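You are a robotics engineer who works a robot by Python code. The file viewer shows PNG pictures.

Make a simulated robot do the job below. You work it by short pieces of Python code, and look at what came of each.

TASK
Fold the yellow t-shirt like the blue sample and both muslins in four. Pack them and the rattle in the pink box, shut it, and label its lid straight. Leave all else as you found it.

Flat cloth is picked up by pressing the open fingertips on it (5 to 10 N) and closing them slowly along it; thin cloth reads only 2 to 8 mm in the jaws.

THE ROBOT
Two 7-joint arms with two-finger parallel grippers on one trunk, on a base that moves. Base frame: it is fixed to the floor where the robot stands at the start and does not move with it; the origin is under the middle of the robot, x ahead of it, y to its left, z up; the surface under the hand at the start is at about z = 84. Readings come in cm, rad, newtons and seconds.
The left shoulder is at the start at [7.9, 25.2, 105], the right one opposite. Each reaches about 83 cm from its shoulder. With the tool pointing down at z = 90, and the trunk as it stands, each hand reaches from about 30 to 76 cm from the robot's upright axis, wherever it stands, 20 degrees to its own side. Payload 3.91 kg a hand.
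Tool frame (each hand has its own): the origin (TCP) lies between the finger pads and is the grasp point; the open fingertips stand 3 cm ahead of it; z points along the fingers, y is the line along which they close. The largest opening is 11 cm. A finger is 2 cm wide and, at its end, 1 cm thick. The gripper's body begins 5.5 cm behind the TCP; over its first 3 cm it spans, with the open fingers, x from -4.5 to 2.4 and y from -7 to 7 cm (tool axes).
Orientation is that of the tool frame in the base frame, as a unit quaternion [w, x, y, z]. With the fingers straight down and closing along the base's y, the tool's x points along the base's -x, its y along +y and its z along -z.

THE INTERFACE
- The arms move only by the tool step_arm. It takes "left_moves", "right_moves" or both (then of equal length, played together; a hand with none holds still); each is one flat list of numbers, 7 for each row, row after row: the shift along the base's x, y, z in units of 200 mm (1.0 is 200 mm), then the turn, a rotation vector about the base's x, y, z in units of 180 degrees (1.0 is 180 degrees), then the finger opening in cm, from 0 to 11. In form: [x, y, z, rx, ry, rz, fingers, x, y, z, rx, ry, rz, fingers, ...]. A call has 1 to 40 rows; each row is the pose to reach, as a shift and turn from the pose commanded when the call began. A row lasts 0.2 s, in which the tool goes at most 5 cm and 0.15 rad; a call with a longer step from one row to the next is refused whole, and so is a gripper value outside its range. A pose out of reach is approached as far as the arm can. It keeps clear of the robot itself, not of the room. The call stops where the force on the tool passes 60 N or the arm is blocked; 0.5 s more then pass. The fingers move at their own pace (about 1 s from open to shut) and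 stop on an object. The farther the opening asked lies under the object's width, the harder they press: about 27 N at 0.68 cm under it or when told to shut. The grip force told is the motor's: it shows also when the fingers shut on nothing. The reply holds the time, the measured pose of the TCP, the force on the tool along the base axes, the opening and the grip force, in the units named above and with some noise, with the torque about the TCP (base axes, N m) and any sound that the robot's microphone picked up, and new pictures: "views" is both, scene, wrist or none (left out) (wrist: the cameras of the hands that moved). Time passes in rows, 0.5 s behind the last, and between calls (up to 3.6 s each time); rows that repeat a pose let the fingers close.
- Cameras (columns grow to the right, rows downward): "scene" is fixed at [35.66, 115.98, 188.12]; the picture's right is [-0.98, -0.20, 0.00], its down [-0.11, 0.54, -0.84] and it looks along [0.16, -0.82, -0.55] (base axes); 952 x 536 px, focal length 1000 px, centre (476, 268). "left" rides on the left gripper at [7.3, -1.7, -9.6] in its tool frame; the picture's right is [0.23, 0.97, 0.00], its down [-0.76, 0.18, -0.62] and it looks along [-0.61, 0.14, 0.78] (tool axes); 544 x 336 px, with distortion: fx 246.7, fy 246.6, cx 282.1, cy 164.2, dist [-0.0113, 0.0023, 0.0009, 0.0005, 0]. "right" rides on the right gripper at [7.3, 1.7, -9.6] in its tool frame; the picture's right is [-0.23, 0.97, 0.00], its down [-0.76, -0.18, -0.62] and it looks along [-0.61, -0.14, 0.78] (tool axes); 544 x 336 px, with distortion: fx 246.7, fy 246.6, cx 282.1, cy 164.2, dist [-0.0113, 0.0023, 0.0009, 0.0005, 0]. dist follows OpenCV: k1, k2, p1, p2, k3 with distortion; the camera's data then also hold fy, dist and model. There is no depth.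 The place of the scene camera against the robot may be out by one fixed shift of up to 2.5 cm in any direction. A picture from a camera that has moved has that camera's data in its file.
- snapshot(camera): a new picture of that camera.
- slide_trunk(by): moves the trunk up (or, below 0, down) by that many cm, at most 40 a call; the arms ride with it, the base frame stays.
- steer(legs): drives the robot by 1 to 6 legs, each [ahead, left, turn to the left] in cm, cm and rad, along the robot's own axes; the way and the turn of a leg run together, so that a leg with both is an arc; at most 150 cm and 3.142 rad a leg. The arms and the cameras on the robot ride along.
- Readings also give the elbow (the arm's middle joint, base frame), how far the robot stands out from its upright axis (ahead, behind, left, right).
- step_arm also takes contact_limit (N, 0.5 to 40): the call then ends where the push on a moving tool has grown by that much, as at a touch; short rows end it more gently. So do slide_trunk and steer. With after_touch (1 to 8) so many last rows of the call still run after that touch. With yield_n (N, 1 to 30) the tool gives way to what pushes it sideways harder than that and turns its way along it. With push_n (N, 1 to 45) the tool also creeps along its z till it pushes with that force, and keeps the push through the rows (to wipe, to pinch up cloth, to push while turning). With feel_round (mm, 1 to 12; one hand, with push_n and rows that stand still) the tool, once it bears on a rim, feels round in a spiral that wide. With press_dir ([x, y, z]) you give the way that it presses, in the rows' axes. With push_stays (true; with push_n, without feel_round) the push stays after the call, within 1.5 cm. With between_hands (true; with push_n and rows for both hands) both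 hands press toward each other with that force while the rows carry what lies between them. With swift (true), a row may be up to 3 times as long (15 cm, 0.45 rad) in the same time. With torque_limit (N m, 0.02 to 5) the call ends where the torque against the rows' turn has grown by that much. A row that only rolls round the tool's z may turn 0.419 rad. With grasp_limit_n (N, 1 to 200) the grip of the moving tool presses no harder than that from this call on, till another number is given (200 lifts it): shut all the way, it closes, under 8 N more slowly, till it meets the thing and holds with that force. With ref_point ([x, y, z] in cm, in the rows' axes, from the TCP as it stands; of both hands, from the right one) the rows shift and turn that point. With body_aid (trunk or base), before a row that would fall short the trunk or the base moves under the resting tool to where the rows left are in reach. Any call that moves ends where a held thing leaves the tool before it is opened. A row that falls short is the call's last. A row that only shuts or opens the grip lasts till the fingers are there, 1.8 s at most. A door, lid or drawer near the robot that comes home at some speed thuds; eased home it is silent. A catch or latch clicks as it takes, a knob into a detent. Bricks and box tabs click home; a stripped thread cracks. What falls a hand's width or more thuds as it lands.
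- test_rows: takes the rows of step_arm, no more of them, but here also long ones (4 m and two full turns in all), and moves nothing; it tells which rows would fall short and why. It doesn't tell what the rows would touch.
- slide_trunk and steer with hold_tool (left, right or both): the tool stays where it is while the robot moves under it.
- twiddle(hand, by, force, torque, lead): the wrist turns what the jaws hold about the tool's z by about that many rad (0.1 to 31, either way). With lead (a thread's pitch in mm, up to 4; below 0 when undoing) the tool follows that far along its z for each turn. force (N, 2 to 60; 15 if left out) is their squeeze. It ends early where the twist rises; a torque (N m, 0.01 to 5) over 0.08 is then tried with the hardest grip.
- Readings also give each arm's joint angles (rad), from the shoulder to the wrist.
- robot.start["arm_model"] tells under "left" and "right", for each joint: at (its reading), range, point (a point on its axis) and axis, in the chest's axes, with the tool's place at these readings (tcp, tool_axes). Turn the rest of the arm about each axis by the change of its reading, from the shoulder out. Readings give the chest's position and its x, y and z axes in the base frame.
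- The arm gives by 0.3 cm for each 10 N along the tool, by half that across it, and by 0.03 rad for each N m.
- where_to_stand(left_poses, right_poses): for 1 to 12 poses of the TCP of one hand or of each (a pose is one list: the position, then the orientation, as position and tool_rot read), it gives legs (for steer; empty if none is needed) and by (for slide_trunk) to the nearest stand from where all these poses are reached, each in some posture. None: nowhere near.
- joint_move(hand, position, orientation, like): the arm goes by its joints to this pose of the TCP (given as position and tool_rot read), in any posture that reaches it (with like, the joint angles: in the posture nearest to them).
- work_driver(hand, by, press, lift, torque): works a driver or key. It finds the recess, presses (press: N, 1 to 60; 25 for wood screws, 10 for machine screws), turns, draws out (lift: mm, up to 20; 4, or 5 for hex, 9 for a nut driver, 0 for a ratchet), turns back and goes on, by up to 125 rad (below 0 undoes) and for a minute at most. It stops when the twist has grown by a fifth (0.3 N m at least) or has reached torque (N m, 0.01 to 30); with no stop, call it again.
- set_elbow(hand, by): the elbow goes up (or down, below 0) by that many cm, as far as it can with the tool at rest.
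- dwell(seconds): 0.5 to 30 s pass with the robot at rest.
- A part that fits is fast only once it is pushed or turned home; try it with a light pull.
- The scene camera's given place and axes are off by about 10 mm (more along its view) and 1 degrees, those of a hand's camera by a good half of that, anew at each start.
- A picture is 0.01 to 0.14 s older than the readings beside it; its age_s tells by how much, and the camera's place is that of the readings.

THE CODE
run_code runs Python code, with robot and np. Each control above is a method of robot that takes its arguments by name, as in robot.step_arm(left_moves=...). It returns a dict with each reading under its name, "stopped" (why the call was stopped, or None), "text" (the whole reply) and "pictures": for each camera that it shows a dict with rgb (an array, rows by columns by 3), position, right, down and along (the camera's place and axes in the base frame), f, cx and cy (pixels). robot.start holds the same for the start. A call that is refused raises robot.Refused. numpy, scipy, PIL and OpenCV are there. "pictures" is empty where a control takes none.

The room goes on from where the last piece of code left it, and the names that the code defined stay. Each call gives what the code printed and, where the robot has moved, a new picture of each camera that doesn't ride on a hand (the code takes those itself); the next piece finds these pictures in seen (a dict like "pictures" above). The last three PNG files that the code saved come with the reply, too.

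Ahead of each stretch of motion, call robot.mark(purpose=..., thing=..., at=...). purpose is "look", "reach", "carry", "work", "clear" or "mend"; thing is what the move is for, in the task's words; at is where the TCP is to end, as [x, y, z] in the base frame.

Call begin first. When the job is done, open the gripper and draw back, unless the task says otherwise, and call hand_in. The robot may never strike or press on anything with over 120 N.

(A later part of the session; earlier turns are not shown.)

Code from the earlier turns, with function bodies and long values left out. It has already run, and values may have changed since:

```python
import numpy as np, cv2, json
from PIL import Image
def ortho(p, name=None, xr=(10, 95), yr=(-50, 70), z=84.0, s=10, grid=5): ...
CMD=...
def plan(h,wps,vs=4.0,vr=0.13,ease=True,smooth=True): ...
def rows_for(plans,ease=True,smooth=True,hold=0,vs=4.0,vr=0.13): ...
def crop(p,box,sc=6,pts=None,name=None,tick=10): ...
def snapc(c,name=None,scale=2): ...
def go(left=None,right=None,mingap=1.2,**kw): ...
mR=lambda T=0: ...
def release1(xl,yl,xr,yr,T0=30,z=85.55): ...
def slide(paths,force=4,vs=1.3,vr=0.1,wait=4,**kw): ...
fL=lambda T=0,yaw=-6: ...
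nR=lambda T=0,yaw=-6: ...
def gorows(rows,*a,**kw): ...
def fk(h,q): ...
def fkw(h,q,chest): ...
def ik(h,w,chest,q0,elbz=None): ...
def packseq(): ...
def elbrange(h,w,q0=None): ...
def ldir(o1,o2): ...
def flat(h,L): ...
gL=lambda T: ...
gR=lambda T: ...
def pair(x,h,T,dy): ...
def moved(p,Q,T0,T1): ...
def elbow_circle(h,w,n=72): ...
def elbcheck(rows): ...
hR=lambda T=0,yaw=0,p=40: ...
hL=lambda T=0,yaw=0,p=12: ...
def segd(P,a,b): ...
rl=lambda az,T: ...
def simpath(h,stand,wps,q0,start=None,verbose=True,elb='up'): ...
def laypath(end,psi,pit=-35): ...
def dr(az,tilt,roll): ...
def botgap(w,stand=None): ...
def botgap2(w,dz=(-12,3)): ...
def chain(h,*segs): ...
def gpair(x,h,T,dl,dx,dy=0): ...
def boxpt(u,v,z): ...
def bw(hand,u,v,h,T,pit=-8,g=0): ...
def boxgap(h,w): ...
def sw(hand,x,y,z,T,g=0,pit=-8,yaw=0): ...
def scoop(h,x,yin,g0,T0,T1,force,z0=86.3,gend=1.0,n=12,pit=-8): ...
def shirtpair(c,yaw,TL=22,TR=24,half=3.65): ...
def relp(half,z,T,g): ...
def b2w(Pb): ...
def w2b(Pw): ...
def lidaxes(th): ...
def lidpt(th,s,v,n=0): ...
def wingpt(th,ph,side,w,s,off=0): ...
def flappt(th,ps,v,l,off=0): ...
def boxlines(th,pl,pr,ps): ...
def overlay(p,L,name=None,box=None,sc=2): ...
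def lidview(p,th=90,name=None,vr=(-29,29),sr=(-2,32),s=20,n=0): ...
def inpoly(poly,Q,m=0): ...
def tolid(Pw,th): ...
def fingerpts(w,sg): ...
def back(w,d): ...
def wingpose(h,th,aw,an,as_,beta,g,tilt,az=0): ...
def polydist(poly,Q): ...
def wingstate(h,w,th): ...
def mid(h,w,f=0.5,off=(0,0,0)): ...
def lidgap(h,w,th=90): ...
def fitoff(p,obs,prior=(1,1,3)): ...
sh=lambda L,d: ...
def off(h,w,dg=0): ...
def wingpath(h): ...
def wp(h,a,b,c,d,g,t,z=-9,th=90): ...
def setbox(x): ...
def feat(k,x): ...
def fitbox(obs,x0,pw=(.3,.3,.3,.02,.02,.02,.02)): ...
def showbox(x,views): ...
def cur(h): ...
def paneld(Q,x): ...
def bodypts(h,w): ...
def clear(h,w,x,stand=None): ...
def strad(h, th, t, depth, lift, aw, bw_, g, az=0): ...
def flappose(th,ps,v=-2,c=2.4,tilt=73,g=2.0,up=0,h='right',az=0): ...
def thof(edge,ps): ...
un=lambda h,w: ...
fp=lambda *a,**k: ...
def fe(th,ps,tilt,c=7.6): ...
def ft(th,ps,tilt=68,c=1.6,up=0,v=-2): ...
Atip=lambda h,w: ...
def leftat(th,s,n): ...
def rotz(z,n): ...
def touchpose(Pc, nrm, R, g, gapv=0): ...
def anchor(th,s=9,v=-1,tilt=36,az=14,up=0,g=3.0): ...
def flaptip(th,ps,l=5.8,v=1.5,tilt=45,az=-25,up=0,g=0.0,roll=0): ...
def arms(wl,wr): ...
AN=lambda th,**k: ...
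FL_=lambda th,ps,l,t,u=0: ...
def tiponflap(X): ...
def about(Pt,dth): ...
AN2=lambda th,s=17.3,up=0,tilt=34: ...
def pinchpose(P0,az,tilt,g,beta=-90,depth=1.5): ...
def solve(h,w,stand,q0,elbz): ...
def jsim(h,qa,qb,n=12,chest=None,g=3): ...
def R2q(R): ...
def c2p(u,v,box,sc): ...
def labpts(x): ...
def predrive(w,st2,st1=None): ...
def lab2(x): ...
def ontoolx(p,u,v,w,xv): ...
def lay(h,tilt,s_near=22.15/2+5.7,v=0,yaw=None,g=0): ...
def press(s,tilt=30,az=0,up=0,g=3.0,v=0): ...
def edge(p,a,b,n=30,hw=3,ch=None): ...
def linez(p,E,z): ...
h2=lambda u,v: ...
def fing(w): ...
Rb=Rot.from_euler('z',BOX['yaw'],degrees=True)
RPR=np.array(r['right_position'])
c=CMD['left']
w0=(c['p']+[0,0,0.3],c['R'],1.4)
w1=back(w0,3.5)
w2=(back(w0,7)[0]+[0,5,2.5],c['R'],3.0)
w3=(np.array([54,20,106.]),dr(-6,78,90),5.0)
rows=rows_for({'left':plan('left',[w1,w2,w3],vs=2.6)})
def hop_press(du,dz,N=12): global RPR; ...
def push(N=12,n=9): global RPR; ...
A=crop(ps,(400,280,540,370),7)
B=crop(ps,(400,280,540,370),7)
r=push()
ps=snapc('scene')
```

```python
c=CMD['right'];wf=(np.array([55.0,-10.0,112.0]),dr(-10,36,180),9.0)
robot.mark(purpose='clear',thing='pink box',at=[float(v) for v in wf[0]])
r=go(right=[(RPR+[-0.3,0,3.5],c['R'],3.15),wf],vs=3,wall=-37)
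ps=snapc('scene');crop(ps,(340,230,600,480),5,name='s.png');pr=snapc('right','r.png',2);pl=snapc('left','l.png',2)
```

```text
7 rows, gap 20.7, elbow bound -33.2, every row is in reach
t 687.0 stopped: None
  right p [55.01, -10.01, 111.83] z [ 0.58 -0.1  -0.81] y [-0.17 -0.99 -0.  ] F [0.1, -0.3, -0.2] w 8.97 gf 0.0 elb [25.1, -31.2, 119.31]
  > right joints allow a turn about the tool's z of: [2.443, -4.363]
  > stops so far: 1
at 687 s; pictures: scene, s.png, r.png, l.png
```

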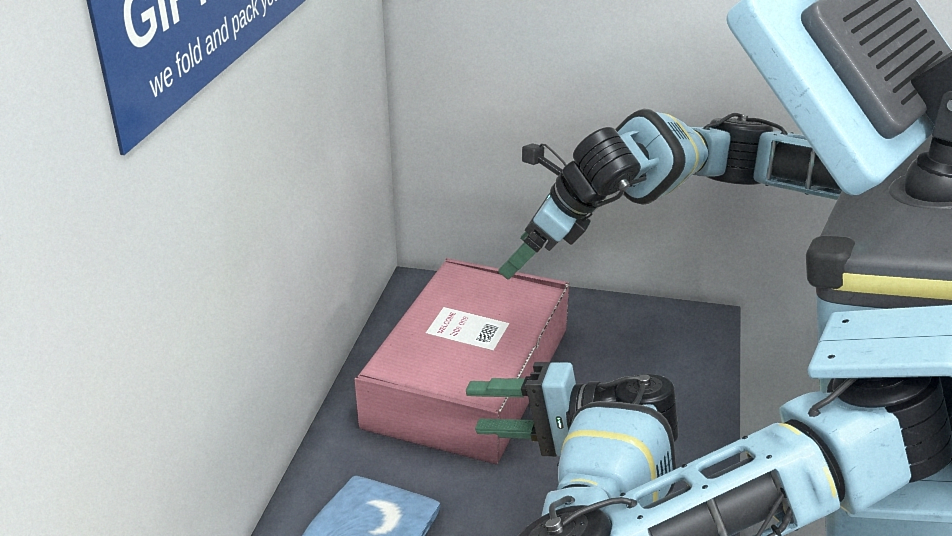

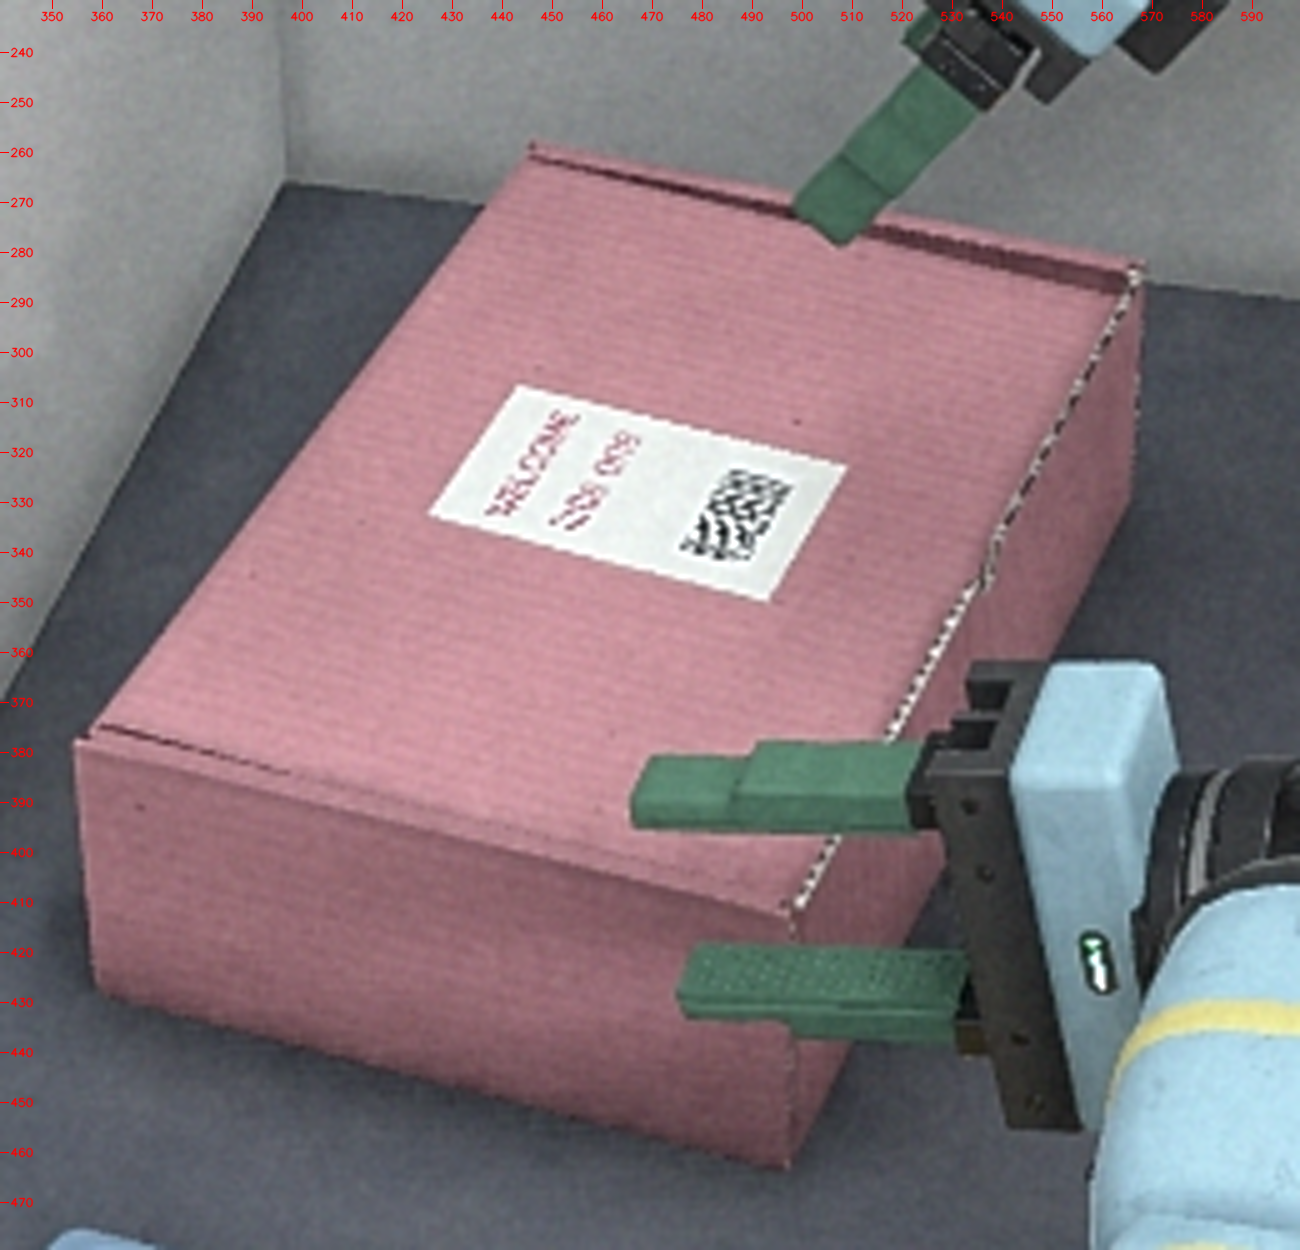

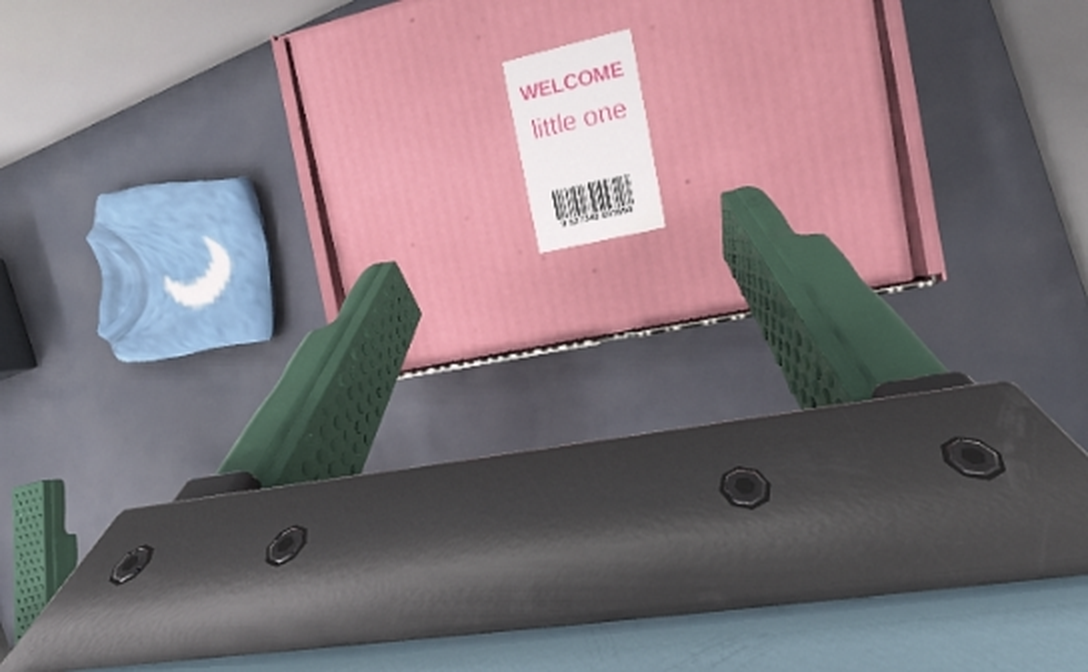

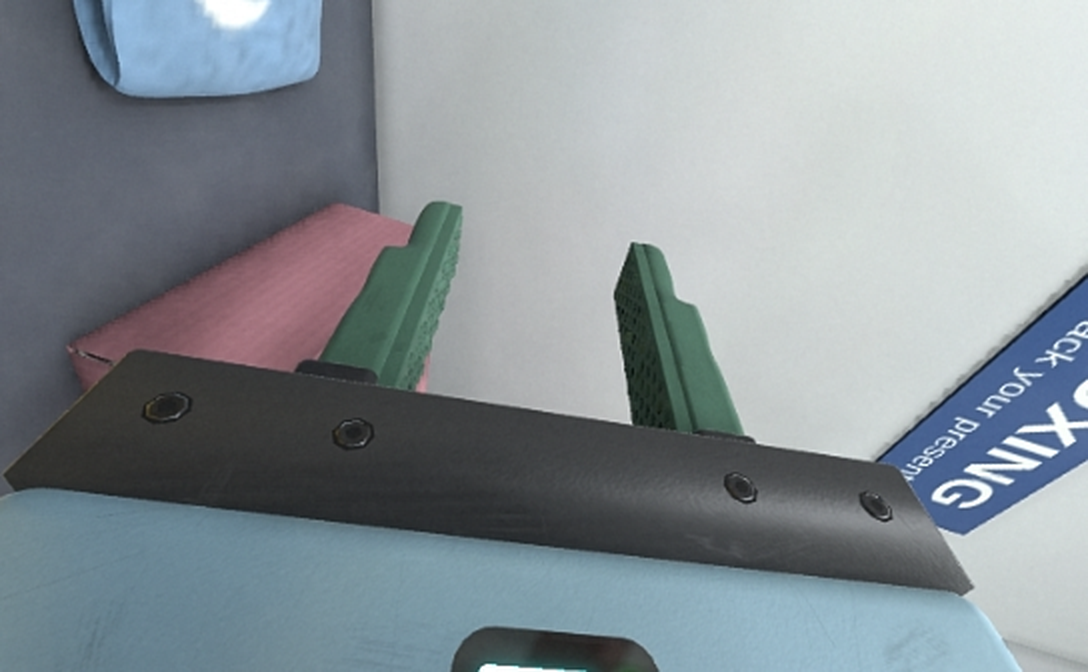

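```python
G=[0,1,0]
for nm,a,b,z,ch in [('label left',(503,63),(541,253),93.9,G),('label right',(630,30),(665,227),93.9,G),('label far',(503,63),(630,30),94.05,G),('label near',(541,253),(665,227),93.7,G),('box left',(273,40),(326,318),94.2,[1,0,0]),('box right',(901,0),(945,276),94.2,[1,0,0]),('box back',(288,36),(410,0),94.25,[1,0,0])]:
    m,ang,e=linez(pr,edge(pr,h2(*a),h2(*b),hw=2,ch=ch),z);print(nm,np.round(w2b(np.r_[m,z])[:2],2),ang,e)
ortho(pr,'o.png',xr=(48,82),yr=(-34,58),z=93.9,s=14,grid=0);
```

```text
label left [0.03 4.22] -9.08 0.03
label right [ 0.06 -3.41] -9.92 0.04
label far [5.81 0.37] -9.61 0.04
label near [-5.67  0.27] -9.66 0.03
box left [ 1.83 18.46] -9.49 0.03
box right [ -3.77 -17.43] -10.02 0.02
box back [10.85 13.15] -10.07 0.06
at 687 s; pictures: o.png
```

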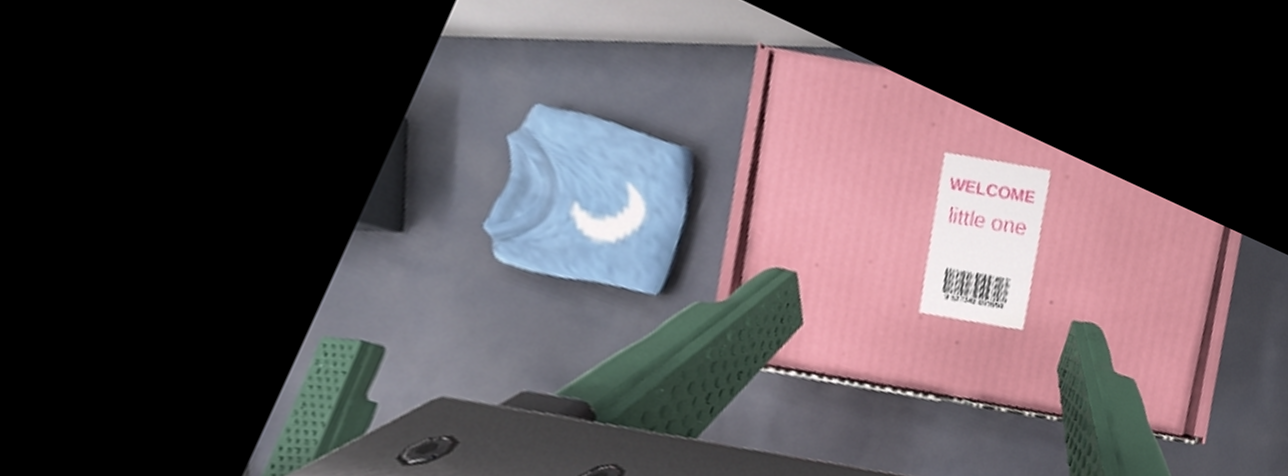

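Request:
hand_in()

```text
Handed in.
```

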